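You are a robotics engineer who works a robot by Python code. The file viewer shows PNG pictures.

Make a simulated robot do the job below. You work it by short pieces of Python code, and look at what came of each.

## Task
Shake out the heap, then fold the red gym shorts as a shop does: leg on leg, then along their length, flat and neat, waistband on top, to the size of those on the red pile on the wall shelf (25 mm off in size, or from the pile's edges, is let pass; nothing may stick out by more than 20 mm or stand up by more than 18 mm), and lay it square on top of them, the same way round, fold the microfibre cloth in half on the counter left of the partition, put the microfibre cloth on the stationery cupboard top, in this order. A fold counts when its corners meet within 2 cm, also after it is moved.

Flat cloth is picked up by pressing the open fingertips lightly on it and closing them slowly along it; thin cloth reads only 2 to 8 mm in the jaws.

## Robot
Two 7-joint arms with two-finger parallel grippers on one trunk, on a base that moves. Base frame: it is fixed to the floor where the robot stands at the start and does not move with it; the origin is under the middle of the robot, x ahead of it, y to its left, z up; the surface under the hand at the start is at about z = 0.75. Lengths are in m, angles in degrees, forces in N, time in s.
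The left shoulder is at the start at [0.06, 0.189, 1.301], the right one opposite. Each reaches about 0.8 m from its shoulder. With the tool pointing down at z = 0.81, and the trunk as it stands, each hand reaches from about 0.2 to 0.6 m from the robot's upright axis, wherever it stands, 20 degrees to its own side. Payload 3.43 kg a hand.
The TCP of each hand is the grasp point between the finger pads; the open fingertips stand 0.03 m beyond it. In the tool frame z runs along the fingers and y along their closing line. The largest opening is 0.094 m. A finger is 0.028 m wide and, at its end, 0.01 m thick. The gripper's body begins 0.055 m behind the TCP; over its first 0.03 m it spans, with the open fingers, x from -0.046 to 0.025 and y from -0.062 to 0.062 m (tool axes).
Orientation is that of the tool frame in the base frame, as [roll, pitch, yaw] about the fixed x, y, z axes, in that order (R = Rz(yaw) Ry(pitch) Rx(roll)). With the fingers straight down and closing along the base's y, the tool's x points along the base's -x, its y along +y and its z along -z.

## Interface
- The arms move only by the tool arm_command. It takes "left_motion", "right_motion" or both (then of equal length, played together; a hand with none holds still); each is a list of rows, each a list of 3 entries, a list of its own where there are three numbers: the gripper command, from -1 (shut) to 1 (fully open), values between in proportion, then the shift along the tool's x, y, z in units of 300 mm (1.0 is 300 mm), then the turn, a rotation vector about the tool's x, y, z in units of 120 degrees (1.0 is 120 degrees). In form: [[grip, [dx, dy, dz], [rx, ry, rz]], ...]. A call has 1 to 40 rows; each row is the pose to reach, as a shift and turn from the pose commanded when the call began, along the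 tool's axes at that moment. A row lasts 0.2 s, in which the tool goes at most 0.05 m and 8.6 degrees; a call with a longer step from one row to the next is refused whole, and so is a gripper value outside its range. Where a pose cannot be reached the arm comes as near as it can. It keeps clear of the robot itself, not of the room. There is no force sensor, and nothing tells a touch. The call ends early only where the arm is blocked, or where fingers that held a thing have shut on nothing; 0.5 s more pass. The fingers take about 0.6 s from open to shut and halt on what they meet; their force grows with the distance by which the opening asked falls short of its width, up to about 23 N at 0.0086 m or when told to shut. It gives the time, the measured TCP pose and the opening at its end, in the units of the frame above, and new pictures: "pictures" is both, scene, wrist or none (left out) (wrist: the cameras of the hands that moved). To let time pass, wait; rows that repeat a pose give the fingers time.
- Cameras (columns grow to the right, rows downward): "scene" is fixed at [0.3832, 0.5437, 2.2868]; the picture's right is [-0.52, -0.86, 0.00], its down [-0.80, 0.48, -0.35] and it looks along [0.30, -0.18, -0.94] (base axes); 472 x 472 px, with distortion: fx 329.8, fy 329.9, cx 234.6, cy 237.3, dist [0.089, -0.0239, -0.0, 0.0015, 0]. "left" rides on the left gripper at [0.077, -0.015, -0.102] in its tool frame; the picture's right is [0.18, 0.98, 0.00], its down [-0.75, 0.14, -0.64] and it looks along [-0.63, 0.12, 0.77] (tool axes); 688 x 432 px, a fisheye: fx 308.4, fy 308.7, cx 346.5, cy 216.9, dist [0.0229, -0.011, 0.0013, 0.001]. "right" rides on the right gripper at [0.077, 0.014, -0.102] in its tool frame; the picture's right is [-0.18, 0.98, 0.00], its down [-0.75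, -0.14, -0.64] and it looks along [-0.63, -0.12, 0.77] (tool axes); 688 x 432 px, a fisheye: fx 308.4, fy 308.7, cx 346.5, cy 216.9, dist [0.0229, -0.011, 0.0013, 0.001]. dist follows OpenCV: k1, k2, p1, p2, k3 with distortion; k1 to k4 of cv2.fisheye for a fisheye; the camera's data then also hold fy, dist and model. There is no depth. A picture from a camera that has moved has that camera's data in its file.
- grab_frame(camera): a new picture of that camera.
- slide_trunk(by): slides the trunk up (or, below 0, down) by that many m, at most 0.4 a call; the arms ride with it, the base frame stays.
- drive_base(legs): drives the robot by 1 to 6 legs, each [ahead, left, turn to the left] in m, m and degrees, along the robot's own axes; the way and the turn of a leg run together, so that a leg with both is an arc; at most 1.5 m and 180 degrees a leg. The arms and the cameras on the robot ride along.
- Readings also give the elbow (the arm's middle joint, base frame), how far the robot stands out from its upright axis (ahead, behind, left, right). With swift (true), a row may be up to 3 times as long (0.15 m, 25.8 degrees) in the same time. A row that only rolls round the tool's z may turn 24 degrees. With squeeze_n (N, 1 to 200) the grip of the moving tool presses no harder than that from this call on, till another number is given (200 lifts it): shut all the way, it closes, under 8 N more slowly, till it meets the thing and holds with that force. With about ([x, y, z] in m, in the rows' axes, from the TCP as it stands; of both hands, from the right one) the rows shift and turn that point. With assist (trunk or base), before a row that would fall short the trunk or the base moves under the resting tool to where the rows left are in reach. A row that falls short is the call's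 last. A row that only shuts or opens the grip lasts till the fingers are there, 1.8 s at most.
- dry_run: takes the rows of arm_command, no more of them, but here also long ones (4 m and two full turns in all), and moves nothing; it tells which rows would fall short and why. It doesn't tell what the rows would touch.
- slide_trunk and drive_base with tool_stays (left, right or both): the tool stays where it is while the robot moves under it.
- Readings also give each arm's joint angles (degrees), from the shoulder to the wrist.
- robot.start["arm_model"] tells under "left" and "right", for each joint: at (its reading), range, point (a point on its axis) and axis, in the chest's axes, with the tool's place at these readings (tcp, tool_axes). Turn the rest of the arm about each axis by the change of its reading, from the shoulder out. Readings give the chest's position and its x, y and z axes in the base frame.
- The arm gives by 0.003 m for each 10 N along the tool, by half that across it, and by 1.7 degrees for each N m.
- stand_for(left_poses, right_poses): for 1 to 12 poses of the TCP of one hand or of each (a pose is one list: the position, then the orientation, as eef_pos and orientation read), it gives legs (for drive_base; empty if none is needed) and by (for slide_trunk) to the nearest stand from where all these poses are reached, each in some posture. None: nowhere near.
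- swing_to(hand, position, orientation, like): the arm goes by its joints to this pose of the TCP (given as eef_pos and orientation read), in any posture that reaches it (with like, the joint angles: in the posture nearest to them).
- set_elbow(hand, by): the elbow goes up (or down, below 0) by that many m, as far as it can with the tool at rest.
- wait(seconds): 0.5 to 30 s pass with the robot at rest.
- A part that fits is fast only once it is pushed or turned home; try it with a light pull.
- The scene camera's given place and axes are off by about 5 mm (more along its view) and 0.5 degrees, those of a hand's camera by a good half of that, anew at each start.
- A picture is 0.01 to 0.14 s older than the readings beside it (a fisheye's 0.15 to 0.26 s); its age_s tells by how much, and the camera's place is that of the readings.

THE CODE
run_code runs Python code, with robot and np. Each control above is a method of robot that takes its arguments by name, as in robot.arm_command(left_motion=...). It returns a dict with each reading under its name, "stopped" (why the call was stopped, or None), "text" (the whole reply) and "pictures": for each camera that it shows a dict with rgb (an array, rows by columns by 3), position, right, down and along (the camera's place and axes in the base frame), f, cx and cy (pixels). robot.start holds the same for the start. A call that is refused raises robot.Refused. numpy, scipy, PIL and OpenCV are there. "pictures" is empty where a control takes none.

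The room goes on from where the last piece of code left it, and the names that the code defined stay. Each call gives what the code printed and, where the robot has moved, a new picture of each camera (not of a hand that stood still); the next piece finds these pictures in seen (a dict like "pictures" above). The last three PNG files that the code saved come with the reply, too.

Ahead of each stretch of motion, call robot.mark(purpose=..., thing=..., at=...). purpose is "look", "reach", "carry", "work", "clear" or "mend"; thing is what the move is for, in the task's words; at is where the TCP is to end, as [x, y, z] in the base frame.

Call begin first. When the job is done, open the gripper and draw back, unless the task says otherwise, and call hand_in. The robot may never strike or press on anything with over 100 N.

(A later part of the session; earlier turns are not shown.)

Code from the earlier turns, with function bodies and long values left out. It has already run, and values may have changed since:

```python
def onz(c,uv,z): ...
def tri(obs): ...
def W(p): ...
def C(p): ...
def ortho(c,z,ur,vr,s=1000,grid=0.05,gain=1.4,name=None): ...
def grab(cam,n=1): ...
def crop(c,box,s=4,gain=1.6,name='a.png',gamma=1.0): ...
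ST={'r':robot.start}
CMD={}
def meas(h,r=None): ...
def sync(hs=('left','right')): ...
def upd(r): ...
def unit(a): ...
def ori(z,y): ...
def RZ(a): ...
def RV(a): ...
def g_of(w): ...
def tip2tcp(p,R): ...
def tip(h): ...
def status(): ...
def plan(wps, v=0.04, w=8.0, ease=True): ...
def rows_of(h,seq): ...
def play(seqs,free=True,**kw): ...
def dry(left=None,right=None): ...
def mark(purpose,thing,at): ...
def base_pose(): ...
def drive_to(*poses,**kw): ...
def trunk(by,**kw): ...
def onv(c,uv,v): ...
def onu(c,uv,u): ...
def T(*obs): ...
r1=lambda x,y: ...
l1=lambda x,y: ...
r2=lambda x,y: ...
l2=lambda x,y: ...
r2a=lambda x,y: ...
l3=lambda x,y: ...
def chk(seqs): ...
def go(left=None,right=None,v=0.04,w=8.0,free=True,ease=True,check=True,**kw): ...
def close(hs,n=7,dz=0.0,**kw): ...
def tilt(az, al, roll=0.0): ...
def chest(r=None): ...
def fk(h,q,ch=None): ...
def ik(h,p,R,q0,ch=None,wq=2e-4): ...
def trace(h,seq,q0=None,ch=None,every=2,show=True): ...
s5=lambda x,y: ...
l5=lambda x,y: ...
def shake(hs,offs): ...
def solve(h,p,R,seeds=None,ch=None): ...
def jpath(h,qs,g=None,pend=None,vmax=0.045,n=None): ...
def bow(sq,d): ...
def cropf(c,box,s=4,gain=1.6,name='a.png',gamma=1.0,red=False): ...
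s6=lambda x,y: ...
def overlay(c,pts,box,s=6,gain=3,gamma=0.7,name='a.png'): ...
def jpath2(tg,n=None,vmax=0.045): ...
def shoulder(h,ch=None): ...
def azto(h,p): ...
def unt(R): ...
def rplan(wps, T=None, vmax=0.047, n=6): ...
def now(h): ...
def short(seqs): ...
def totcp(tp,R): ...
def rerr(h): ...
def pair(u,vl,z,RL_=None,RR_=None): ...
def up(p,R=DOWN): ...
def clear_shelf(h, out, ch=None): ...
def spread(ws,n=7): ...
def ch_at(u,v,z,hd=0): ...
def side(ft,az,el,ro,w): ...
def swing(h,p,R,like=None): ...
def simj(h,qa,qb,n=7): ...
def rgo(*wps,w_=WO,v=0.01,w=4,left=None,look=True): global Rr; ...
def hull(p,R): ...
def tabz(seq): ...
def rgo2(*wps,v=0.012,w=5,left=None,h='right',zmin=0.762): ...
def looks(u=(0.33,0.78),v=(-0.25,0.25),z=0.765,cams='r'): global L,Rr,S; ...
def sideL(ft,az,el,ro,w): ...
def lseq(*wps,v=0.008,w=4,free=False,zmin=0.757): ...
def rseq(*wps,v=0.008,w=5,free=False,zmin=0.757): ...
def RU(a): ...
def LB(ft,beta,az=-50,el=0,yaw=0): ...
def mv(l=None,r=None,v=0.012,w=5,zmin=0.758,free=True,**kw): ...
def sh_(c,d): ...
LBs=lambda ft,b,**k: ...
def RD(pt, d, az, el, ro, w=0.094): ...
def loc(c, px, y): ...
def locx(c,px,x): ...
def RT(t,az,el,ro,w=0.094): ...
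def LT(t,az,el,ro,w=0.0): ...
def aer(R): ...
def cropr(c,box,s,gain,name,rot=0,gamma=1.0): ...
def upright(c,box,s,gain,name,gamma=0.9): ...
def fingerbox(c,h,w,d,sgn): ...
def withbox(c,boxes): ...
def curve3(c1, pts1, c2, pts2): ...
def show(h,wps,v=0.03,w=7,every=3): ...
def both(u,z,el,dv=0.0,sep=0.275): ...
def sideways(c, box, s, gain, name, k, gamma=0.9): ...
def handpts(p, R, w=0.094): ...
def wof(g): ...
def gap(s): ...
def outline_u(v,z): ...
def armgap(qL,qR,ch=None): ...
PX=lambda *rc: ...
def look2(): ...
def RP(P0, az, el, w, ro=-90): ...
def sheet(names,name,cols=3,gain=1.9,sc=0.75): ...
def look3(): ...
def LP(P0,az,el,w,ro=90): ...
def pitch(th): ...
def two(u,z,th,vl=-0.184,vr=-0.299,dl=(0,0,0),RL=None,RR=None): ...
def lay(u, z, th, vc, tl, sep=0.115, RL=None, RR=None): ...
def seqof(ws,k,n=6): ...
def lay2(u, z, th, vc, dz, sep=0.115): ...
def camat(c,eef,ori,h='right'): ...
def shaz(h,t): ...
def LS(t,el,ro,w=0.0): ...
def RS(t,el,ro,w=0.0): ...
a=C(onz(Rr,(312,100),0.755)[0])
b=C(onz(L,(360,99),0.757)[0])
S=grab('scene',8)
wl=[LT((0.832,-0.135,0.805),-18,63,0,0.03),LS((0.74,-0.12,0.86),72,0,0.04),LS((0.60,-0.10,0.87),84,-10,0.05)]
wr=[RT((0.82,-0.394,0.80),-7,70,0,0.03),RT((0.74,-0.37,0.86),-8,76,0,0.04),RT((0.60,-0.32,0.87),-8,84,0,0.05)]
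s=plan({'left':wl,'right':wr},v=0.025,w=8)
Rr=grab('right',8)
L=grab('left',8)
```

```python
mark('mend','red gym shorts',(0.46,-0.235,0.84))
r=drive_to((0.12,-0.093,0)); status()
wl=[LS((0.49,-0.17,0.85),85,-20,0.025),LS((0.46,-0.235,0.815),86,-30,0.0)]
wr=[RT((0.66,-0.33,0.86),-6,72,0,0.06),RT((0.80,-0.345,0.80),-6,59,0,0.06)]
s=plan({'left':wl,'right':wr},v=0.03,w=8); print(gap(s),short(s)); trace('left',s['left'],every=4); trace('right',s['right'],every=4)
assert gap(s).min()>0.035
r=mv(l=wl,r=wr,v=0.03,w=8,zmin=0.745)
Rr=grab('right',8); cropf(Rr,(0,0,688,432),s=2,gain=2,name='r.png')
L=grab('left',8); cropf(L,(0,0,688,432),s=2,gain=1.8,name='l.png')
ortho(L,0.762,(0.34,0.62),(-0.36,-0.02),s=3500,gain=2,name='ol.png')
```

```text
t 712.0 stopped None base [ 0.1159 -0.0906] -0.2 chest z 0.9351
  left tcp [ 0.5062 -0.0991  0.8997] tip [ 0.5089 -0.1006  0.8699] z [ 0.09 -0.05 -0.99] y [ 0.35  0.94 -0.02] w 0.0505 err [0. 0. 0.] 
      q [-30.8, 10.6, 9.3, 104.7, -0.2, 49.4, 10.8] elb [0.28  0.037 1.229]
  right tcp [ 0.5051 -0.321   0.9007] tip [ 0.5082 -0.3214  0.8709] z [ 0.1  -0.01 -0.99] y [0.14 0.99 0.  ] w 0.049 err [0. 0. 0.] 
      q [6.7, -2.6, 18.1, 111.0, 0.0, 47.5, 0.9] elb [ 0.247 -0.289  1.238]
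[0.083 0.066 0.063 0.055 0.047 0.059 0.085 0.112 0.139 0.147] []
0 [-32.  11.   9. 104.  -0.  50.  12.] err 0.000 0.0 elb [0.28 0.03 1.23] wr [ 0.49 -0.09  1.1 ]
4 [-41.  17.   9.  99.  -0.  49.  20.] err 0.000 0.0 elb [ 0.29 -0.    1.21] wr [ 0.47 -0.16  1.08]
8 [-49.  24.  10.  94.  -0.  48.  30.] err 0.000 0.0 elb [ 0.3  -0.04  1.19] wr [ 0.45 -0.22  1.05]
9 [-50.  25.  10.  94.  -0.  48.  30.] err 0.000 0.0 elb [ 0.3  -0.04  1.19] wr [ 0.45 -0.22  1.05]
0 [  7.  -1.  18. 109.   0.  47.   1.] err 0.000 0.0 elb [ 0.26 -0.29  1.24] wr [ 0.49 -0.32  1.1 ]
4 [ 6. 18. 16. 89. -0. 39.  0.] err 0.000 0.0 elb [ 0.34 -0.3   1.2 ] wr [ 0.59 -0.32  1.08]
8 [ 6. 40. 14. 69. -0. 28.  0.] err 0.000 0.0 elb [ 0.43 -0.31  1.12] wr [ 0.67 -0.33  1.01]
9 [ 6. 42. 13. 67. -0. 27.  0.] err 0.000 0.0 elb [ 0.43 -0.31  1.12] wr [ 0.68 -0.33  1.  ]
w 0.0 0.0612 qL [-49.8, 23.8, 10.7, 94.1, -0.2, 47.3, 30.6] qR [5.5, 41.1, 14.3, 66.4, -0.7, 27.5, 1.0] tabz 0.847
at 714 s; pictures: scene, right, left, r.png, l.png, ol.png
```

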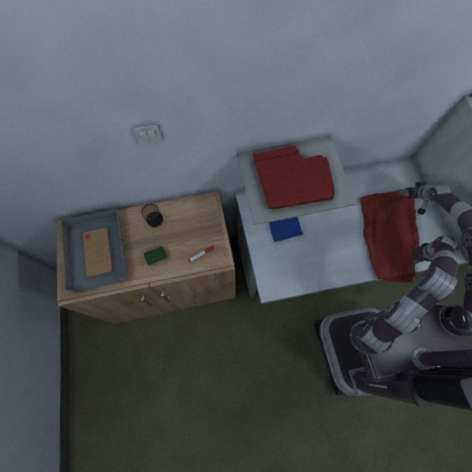

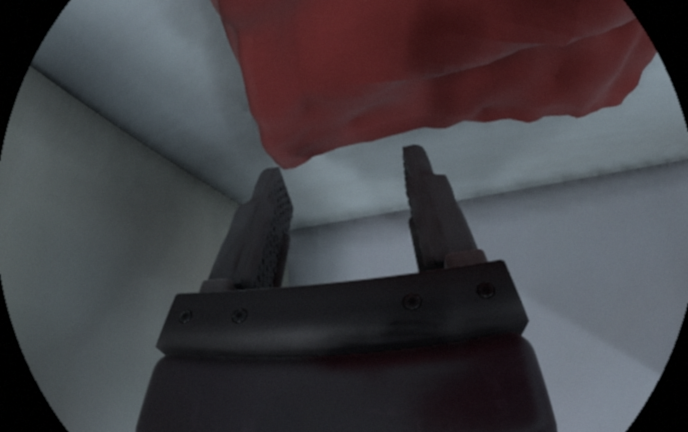

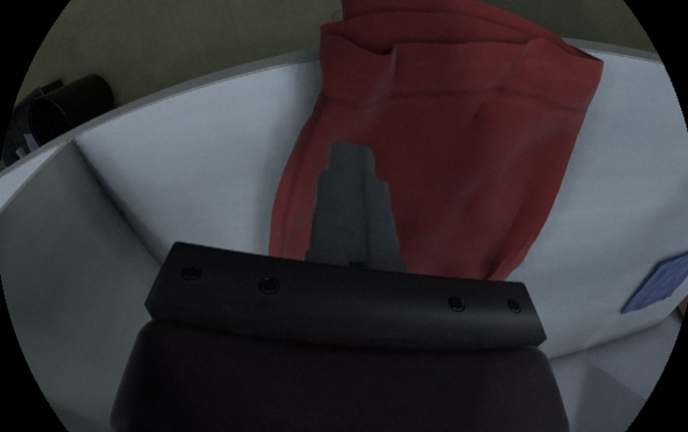

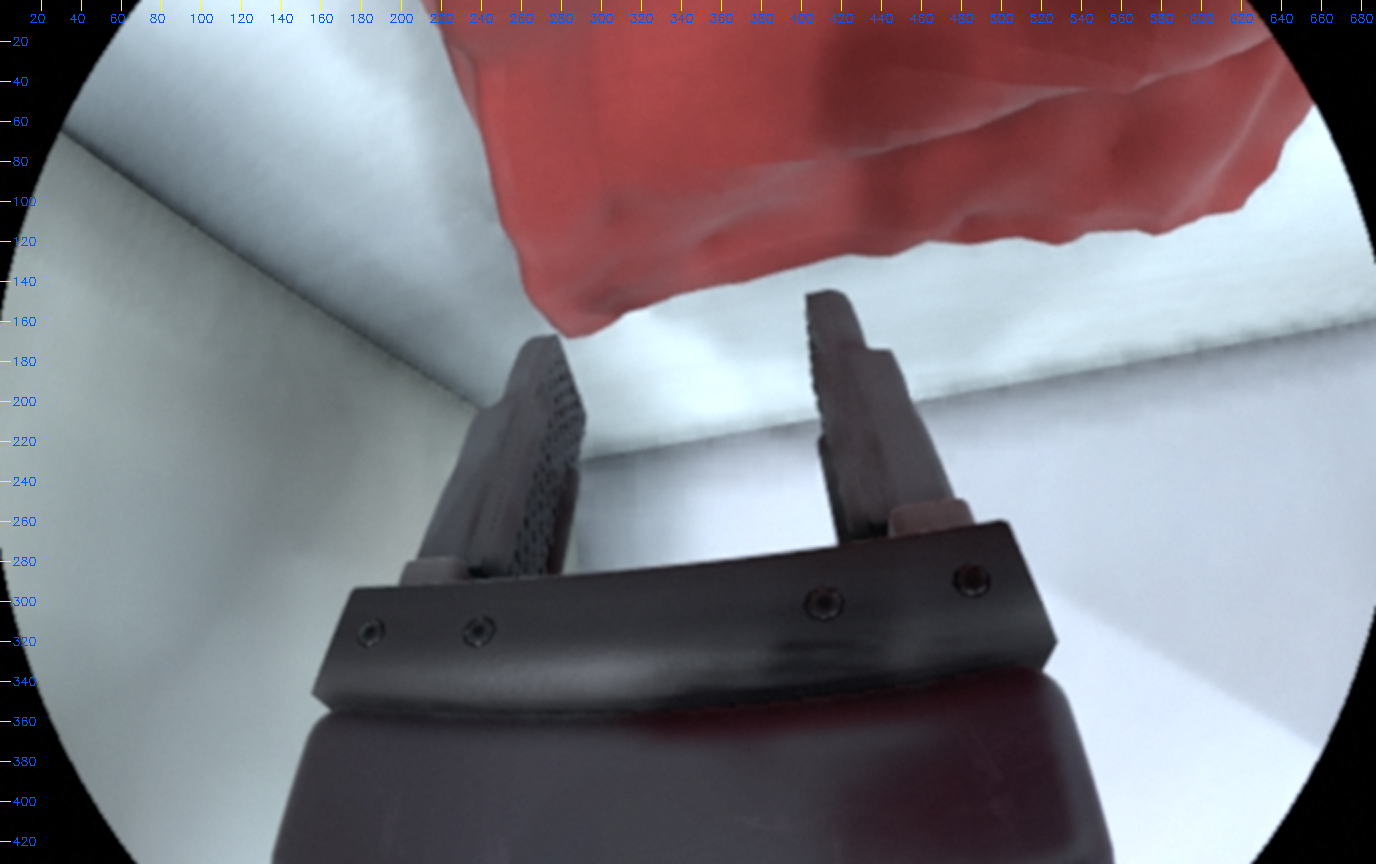

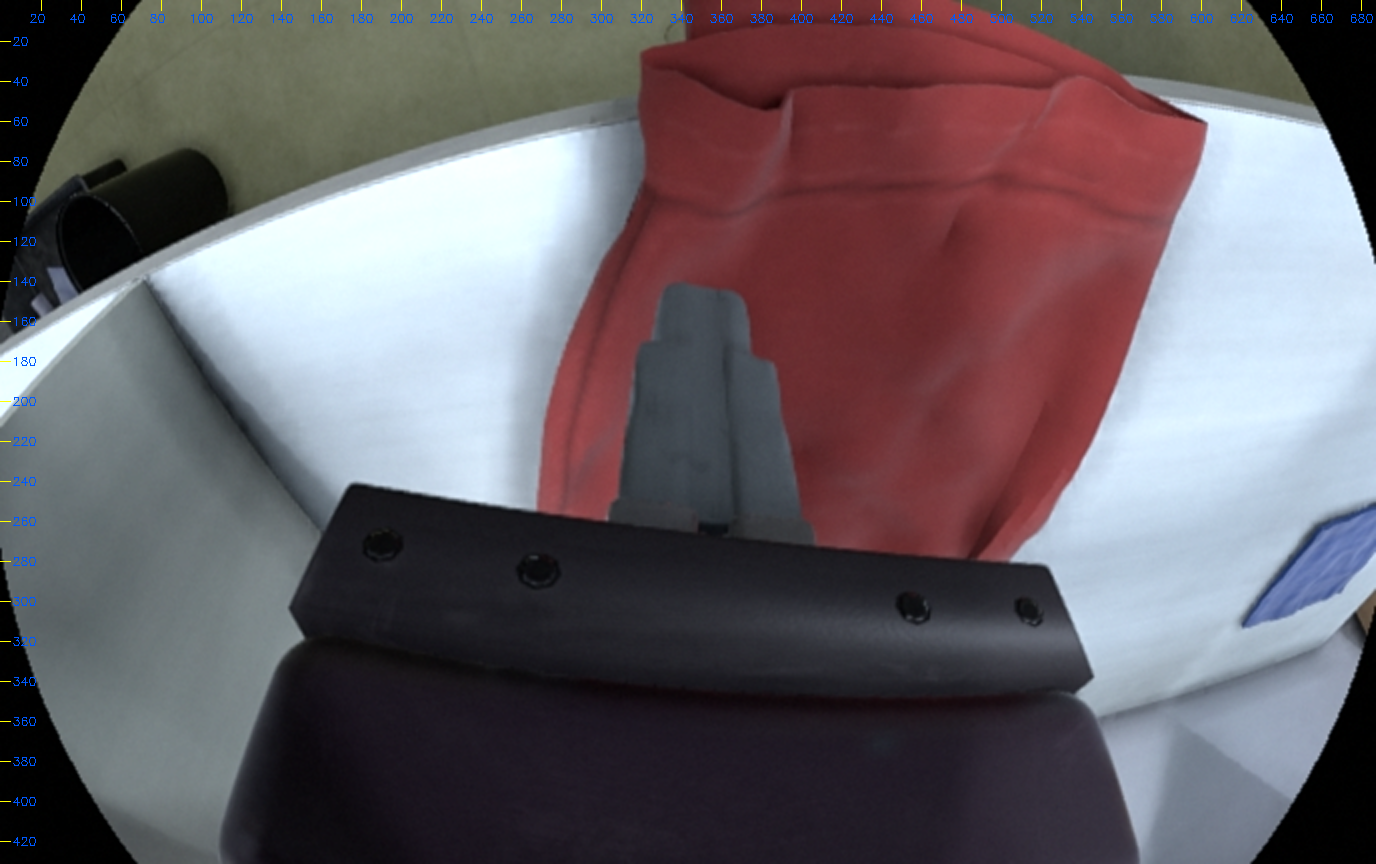

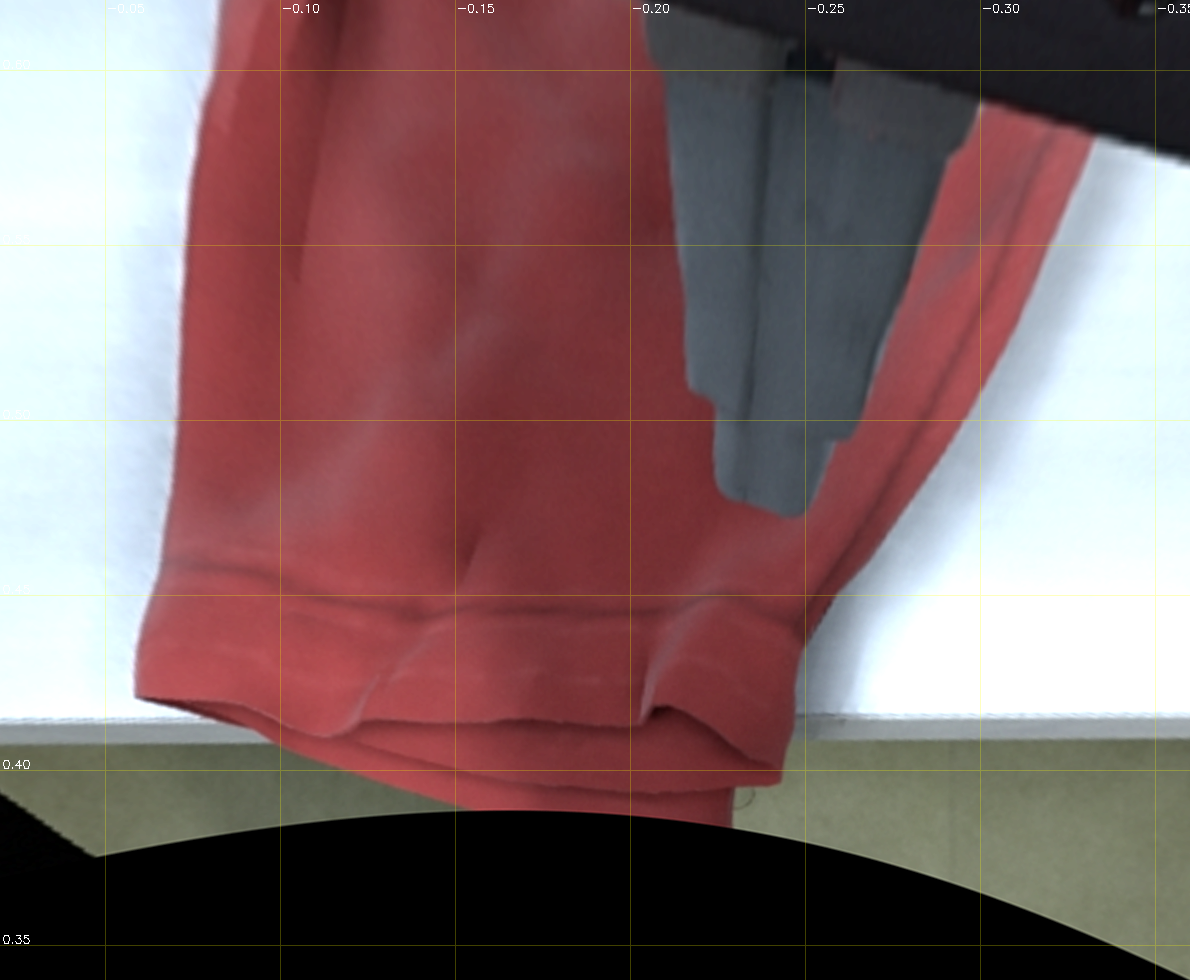

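```python
mark('mend','red gym shorts',(0.445,-0.205,0.787))
wl=[LS((0.478,-0.217,0.785),87,-30,0.036),LS((0.478,-0.217,0.757),87,-30,0.036)]
wr=[RT((0.811,-0.345,0.778),-6,59,0,0.06),RT((0.813,-0.345,0.7555),-6,59,0,0.06)]
r=mv(l=wl,r=wr,v=[0.014,0.008],w=8,zmin=0.74,free=False); print(ST['err'])
r=mv(l=[LS((0.456,-0.209,0.757),87,-32,0.036)],v=0.005,w=8,zmin=0.74,free=False); print(ST['err'],meas('right')[0]-CMD['right'][0])
Rr=grab('right',6); cropf(Rr,(0,0,688,432),s=2,gain=2,name='r.png')
L=grab('left',6); cropf(L,(0,0,688,432),s=2,gain=1.8,name='l.png')
S=grab('scene',8); ortho(S,0.76,(0.33,0.95),(-0.5,0.1),s=1600,gain=2,name='o.png')
```

```text
w 0.0361 0.06 qL [-46.3, 28.3, 14.5, 94.4, 0.1, 39.7, 30.2] qR [5.5, 47.1, 15.3, 63.1, 0.0, 22.8, -0.1] tabz 0.803
{'left': array([-0.    ,  0.0001,  0.0009]), 'right': array([ 0.0009, -0.0007,  0.0008])}
w 0.0361 0.06 qL [-47.9, 24.6, 16.1, 99.0, -0.1, 37.0, 32.5] qR [5.5, 47.1, 15.3, 63.1, 0.0, 22.8, -0.1] tabz 0.839
{'left': array([-0.0002, -0.0002,  0.0007])} [ 0.0008 -0.0006  0.0008]
at 718 s; pictures: scene, right, left, r.png, l.png, o.png
```

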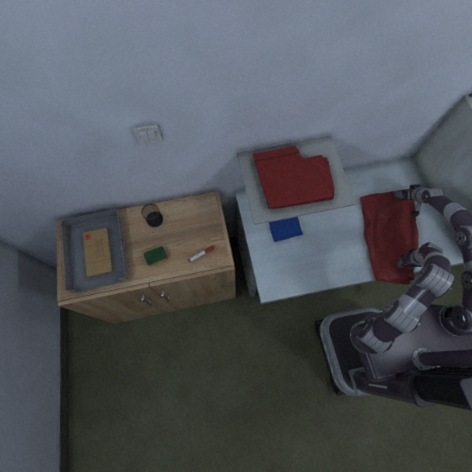

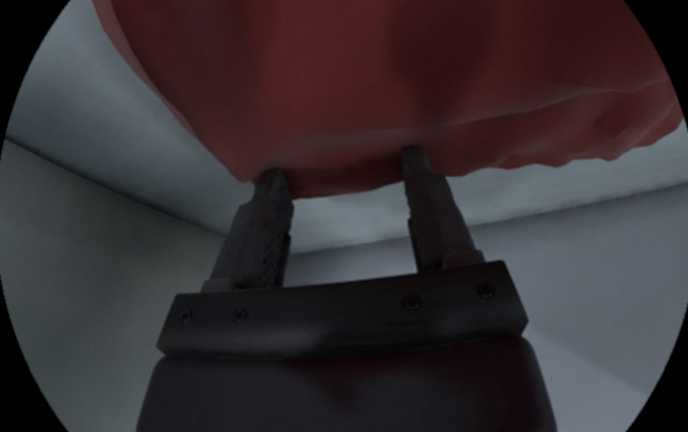

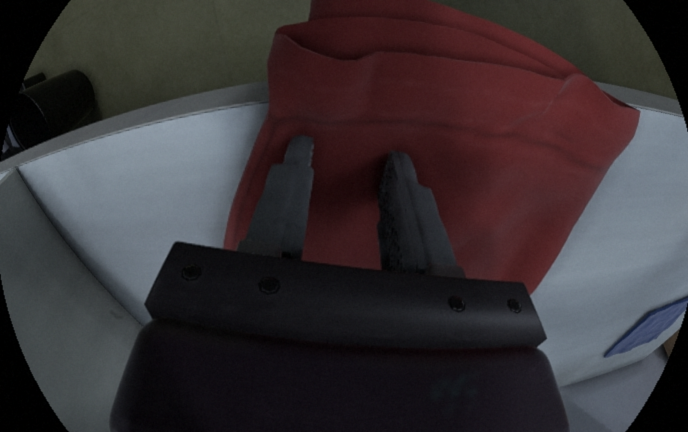

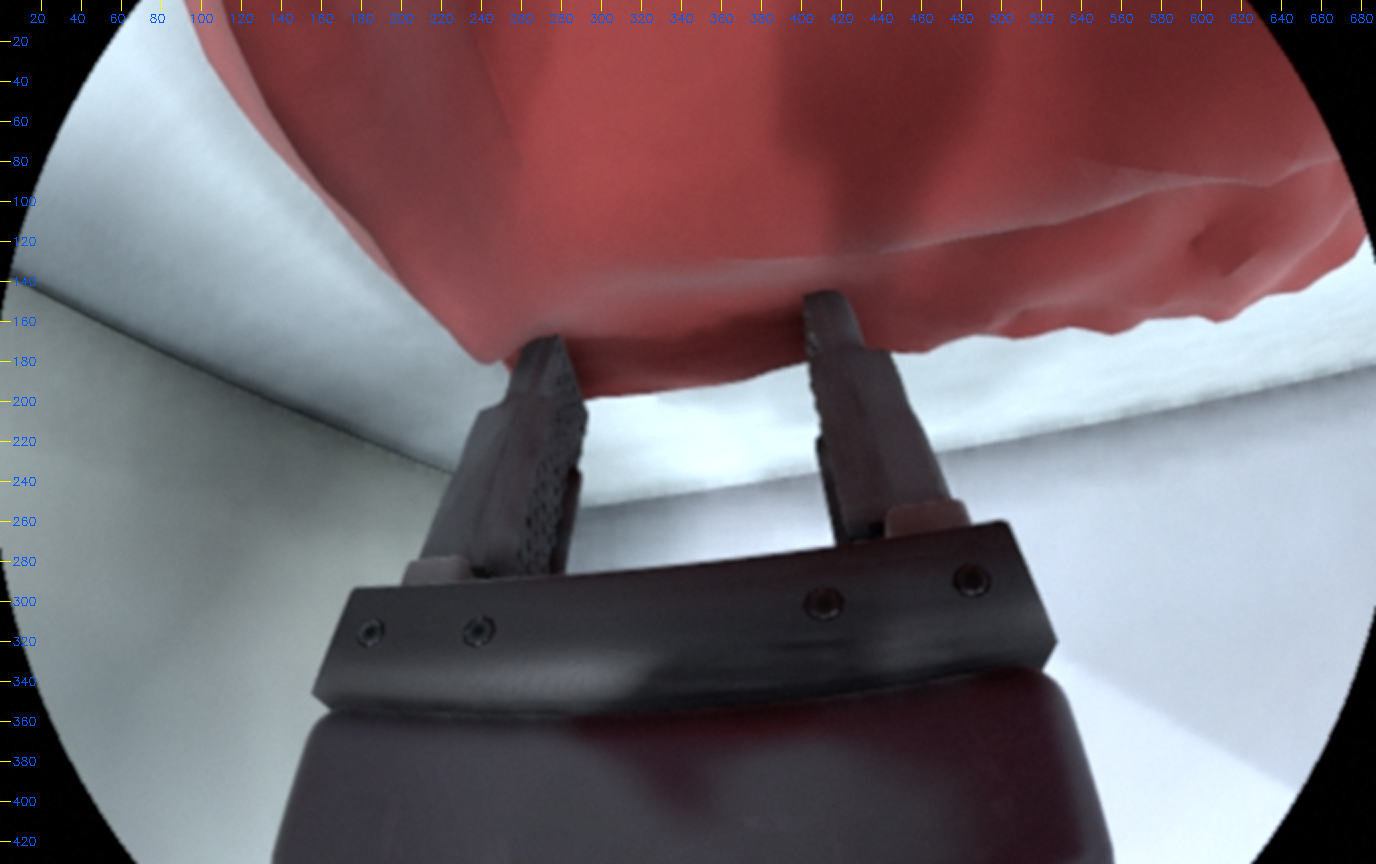

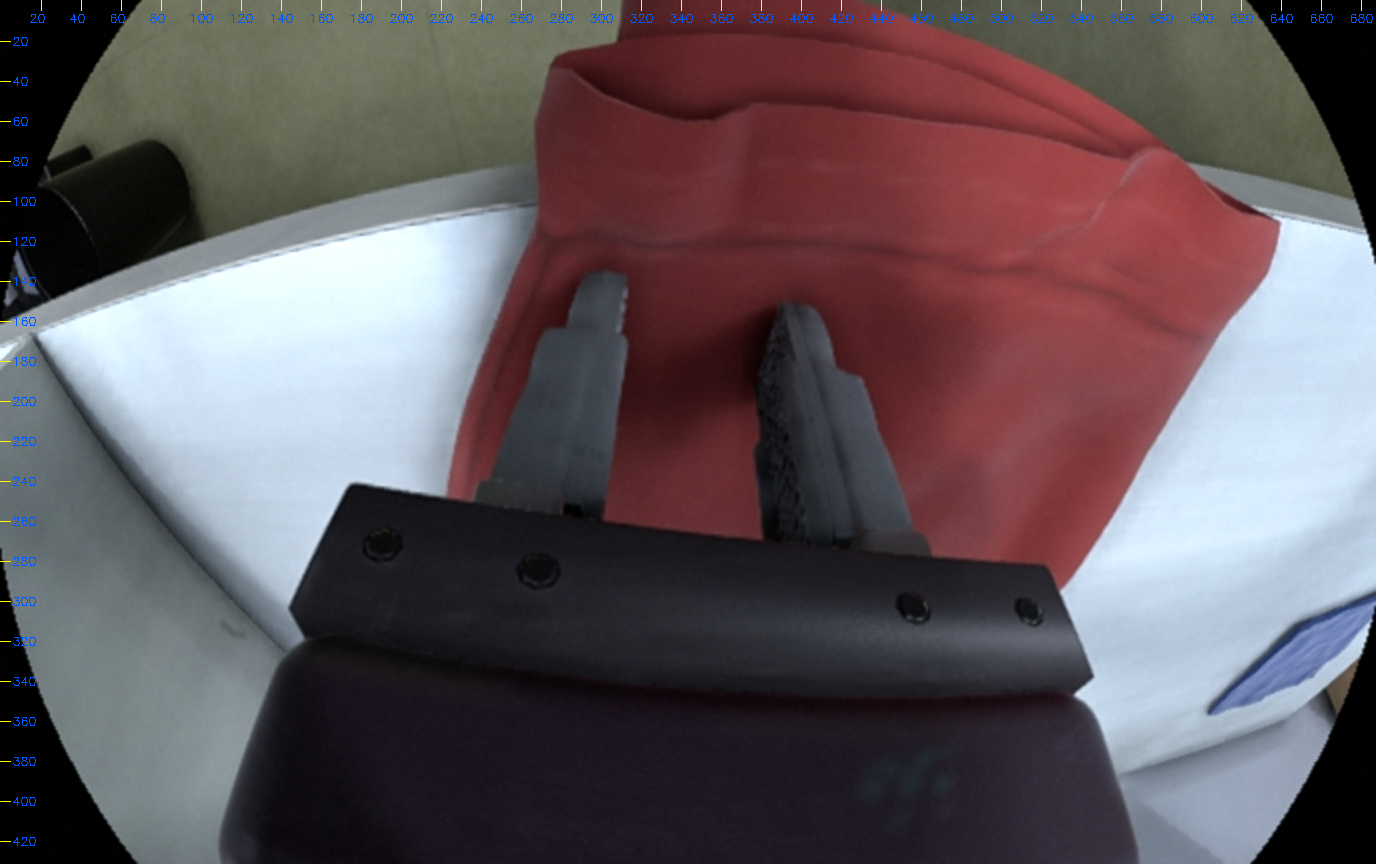

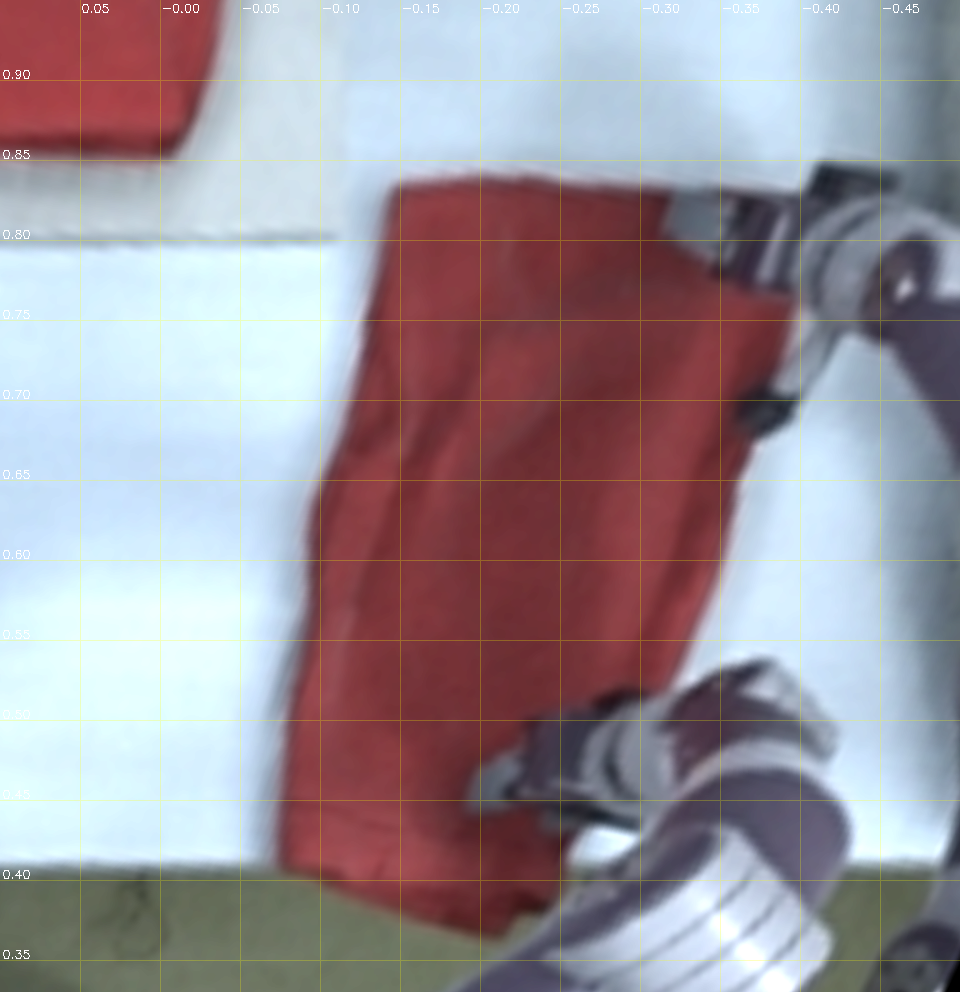

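```python
ortho(L,0.762,(0.34,0.50),(-0.30,-0.02),s=4000,gain=2,name='ol0.png')
mark('mend','red gym shorts',(0.44,-0.204,0.787))
r=mv(l=[LS((0.456,-0.209,0.7572),87,-32,0.036),LS((0.441,-0.204,0.7572),87,-33,0.036)],r=[RT((0.813,-0.345,0.7535),-6,59,0,0.06)]*2,v=0.004,w=8,zmin=0.74,free=False); print(ST['err'])
Rr=grab('right',6); cropf(Rr,(0,0,688,432),s=2,gain=2,name='r.png')
L=grab('left',6); ortho(L,0.762,(0.34,0.50),(-0.30,-0.02),s=4000,gain=2,name='ol.png')
```

```text
w 0.0361 0.06 qL [-49.0, 22.4, 17.0, 101.8, -0.2, 35.4, 33.7] qR [5.5, 47.2, 15.3, 63.0, -0.2, 22.7, 0.2] tabz 0.801
{'left': array([ 0.0004, -0.0008,  0.0006]), 'right': array([ 0.0009, -0.0003,  0.0023])}
at 720 s; pictures: scene, left, ol0.png, r.png, ol.png
```

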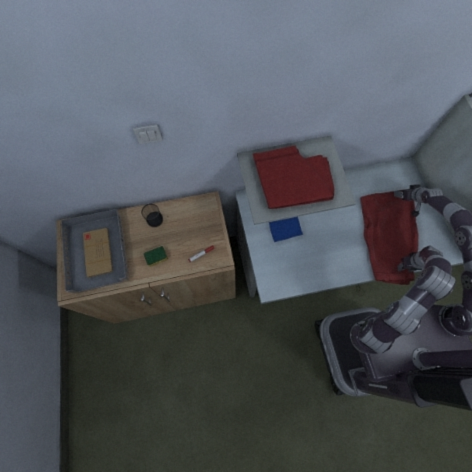

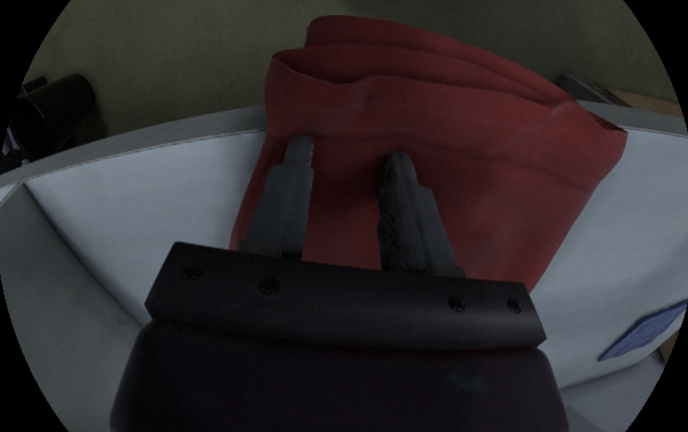

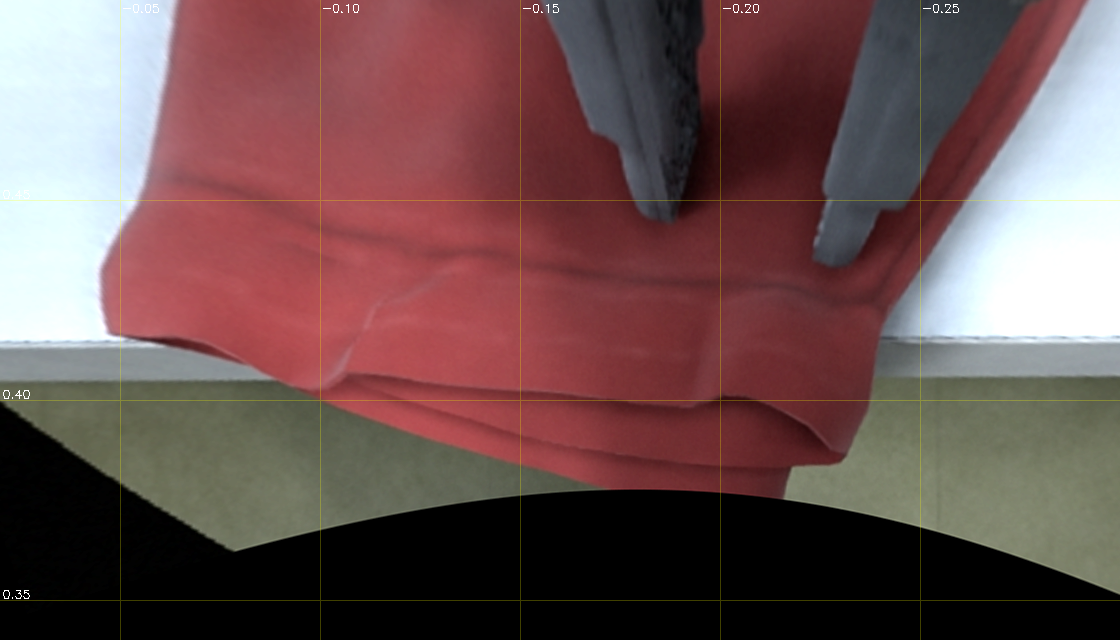

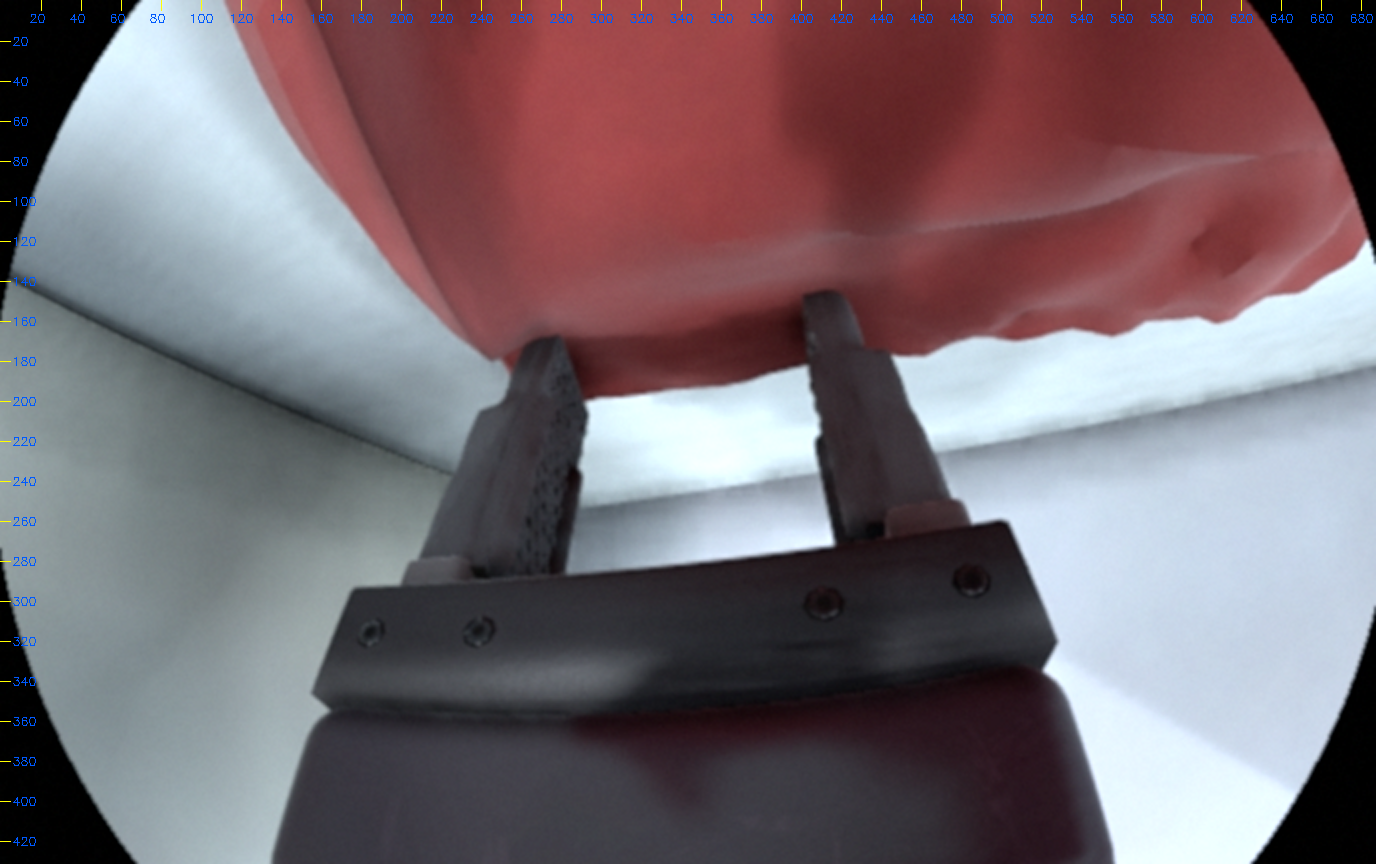

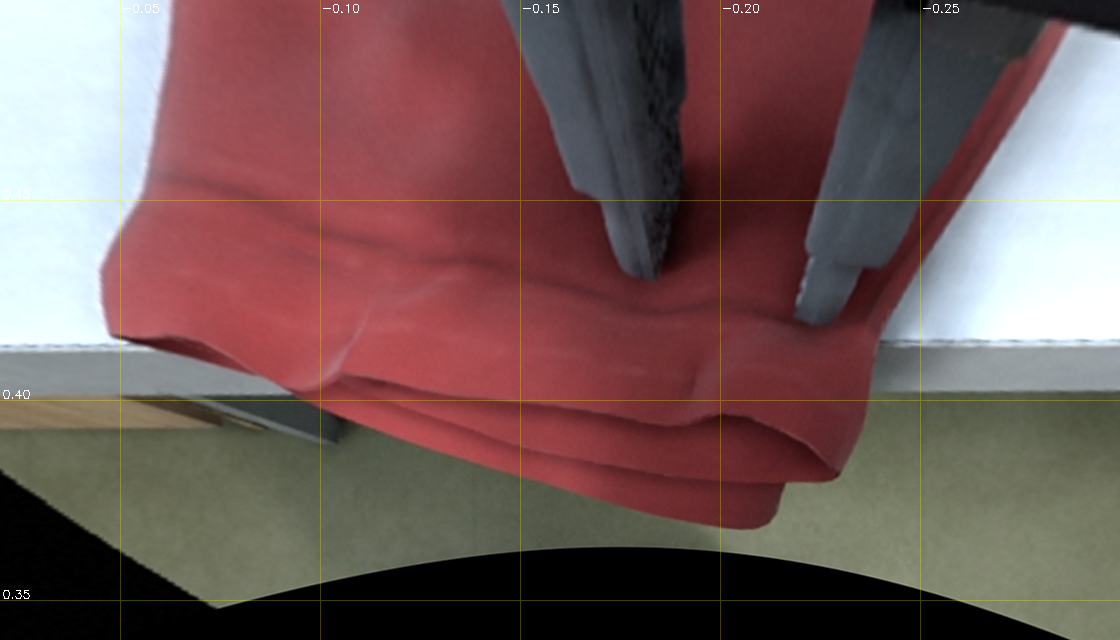

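```python
mark('mend','red gym shorts',(0.48,-0.09,0.83))
wl=[LS((0.441,-0.204,0.795),87,-33,0.036),LS((0.46,-0.15,0.82),87,-25,0.03),LS((0.48,-0.095,0.805),86,-18,0.025)]
wr=[RT((0.813,-0.345,0.795),-6,58,0,0.06),RT((0.805,-0.27,0.82),1,56,0,0.06),RT((0.81,-0.195,0.805),6,54,0,0.06)]
s=plan({'left':wl,'right':wr},v=0.025,w=8); print(gap(s),short(s)); trace('left',s['left'],every=4); trace('right',s['right'],every=4)
assert gap(s).min()>0.035
r=mv(l=wl,r=wr,v=0.025,w=8,zmin=0.745)
Rr=grab('right',8); cropf(Rr,(0,0,688,432),s=2,gain=2,name='r.png')
L=grab('left',8); cropf(L,(0,0,688,432),s=2,gain=1.8,name='l.png')
S=grab('scene',8); ortho(S,0.76,(0.33,0.95),(-0.5,0.1),s=1600,gain=2,name='o.png')
```

```text
[0.185 0.184 0.176 0.161 0.149 0.141 0.135 0.133] []
0 [-49.  22.  16. 102.  -0.  37.  34.] err 0.000 0.0 elb [ 0.3  -0.04  1.19] wr [ 0.43 -0.19  1.  ]
4 [-40.  13.  14. 107.  -0.  43.  25.] err 0.000 0.0 elb [0.29 0.01 1.22] wr [ 0.45 -0.14  1.05]
7 [-32.  11.  16. 111.  -0.  38.  18.] err 0.000 0.0 elb [0.29 0.03 1.22] wr [ 0.47 -0.09  1.04]
0 [ 6. 47. 14. 62. -0. 25.  1.] err 0.000 0.0 elb [ 0.45 -0.31  1.09] wr [ 0.69 -0.33  0.97]
4 [-2. 38. 15. 68. -0. 24.  0.] err 0.000 0.0 elb [ 0.42 -0.27  1.13] wr [ 0.67 -0.27  1.01]
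7 [-8. 40. 16. 67. -4. 21.  5.] err 0.000 0.0 elb [ 0.43 -0.24  1.12] wr [ 0.67 -0.21  1.  ]
w 0.0258 0.06 qL [-32.5, 10.2, 16.7, 110.8, 0.4, 38.4, 17.9] qR [-8.5, 39.5, 16.7, 67.8, -3.8, 19.4, 5.2] tabz 0.812
at 722 s; pictures: scene, right, left, r.png, l.png, o.png
```

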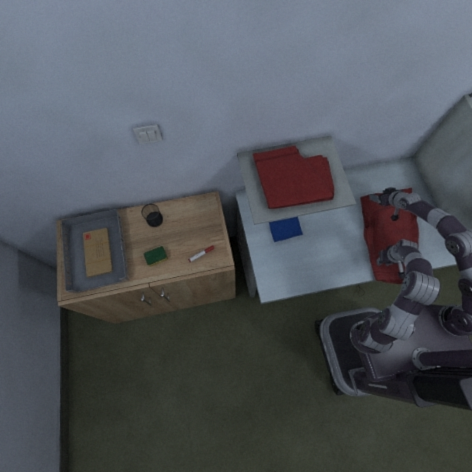

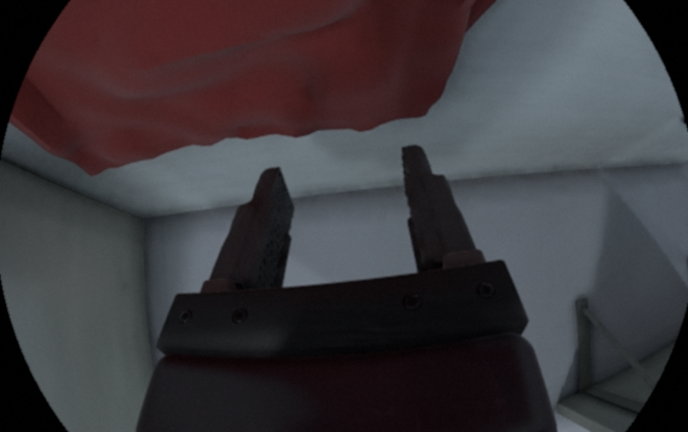

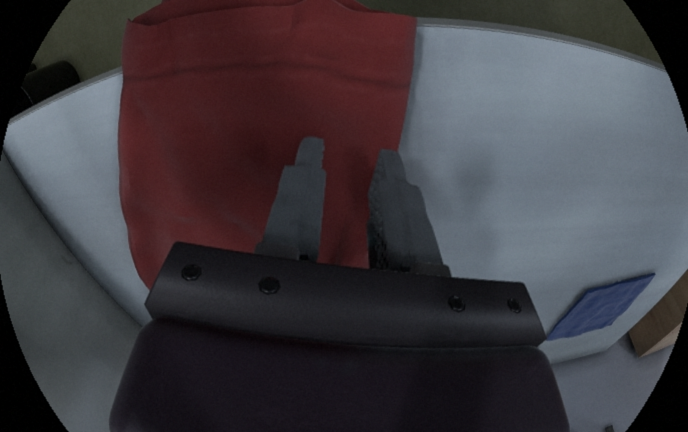

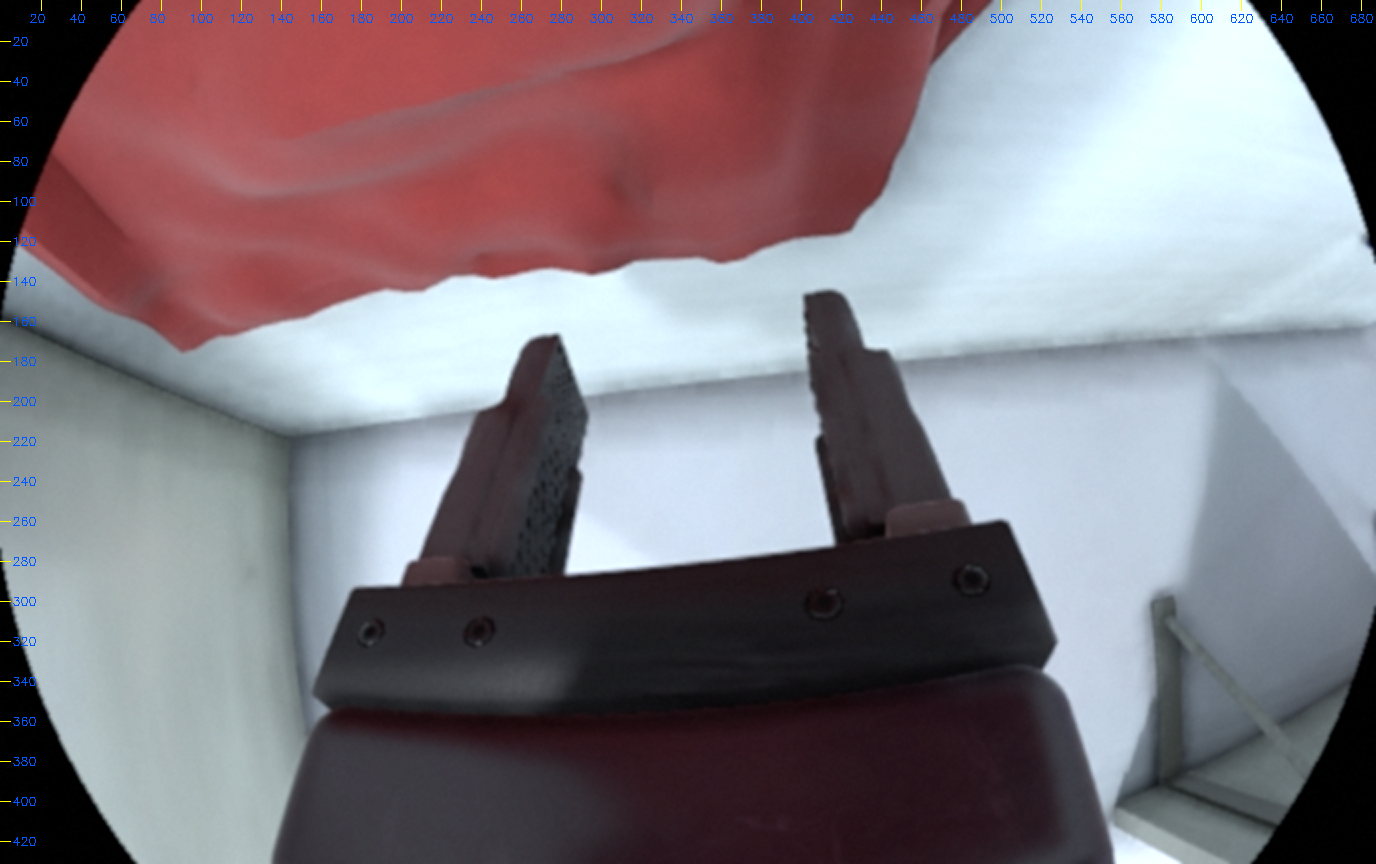

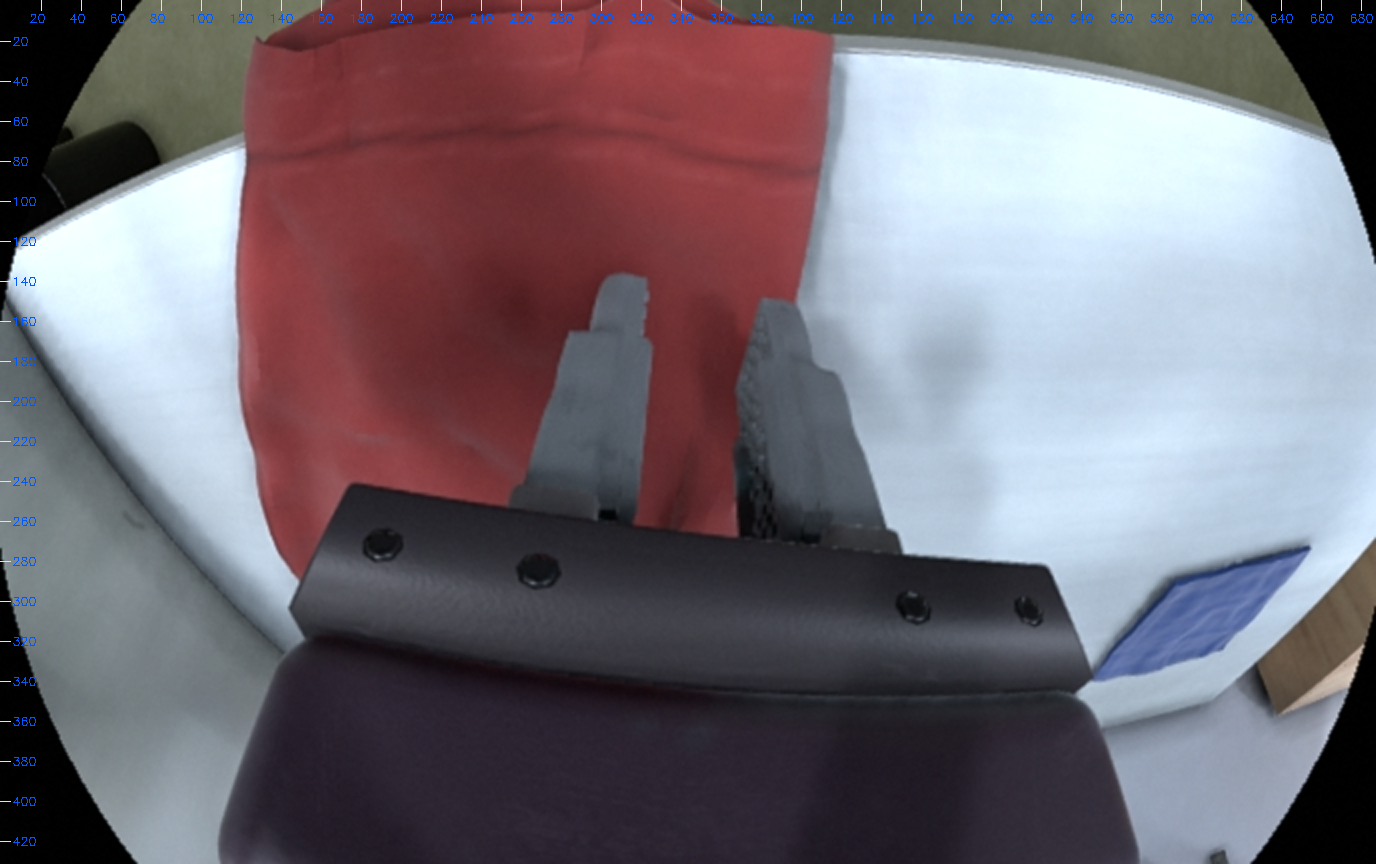

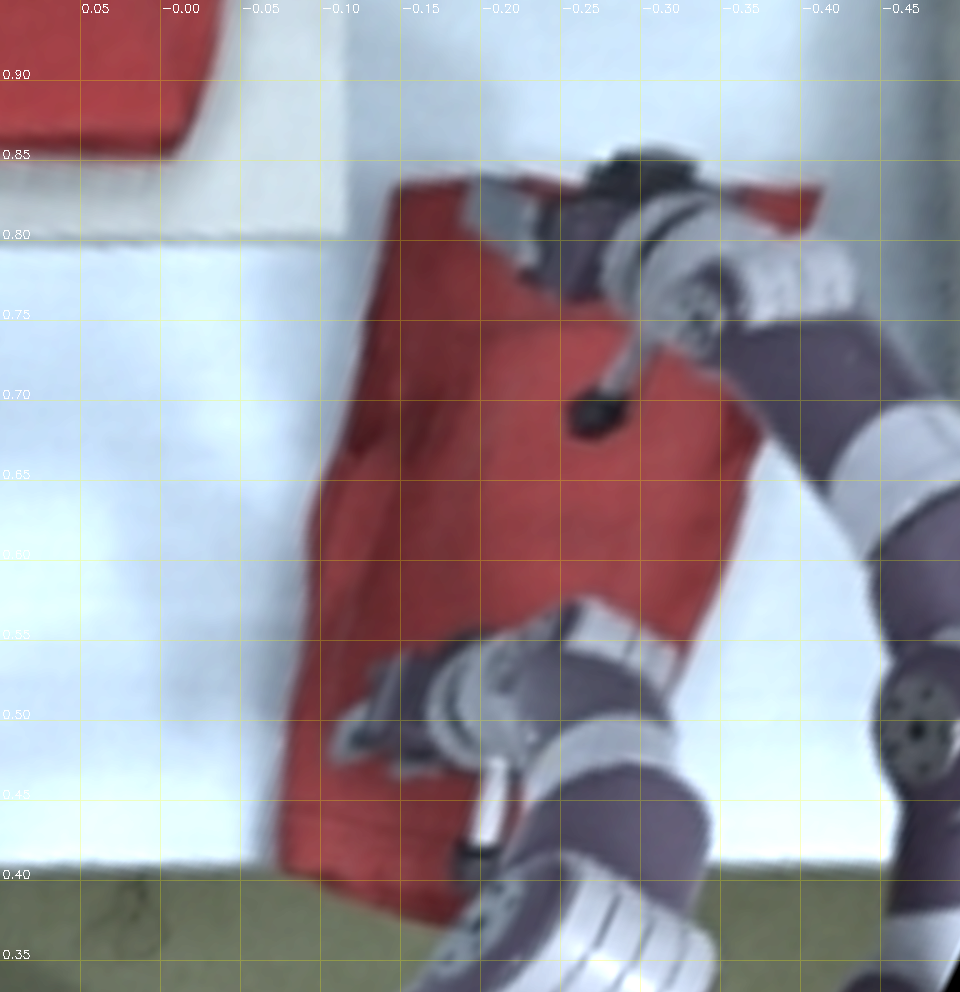

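```python
mark('mend','red gym shorts',(0.462,-0.095,0.786))
wl=[LS((0.485,-0.10,0.78),86,-18,0.025),LS((0.485,-0.10,0.756),86,-18,0.025)]
wr=[RT((0.82,-0.19,0.778),4,54,0,0.06),RT((0.822,-0.19,0.7555),4,54,0,0.06)]
r=mv(l=wl,r=wr,v=[0.014,0.008],w=8,zmin=0.74,free=False); print(ST['err'])
r=mv(l=[LS((0.465,-0.096,0.756),86,-20,0.025)],v=0.005,w=8,zmin=0.74,free=False); print(ST['err'],meas('right')[0]-CMD['right'][0])
Rr=grab('right',6); cropf(Rr,(0,0,688,432),s=2,gain=2,name='r.png')
L=grab('left',6); ortho(L,0.762,(0.34,0.50),(-0.30,-0.02),s=4000,gain=2,name='ol.png')
S=grab('scene',8); ortho(S,0.76,(0.33,0.95),(-0.5,0.1),s=1600,gain=2,name='o.png')
```

```text
w 0.0232 0.06 qL [-33.0, 15.8, 20.4, 109.6, -0.9, 30.2, 19.5] qR [-9.5, 46.5, 17.5, 62.7, -11.2, 17.8, 14.8] tabz 0.79
{'left': array([ 0.0001, -0.0004,  0.0009]), 'right': array([-0.0008,  0.0004,  0.0017])}
w 0.0228 0.06 qL [-34.0, 12.6, 21.6, 113.4, -0.5, 28.0, 21.2] qR [-9.6, 46.5, 17.5, 62.8, -11.1, 17.8, 14.8] tabz 0.838
{'left': array([ 0.001 , -0.0003,  0.0007])} [-0.0008  0.0004  0.0016]
at 726 s; pictures: scene, right, left, r.png, ol.png, o.png
```

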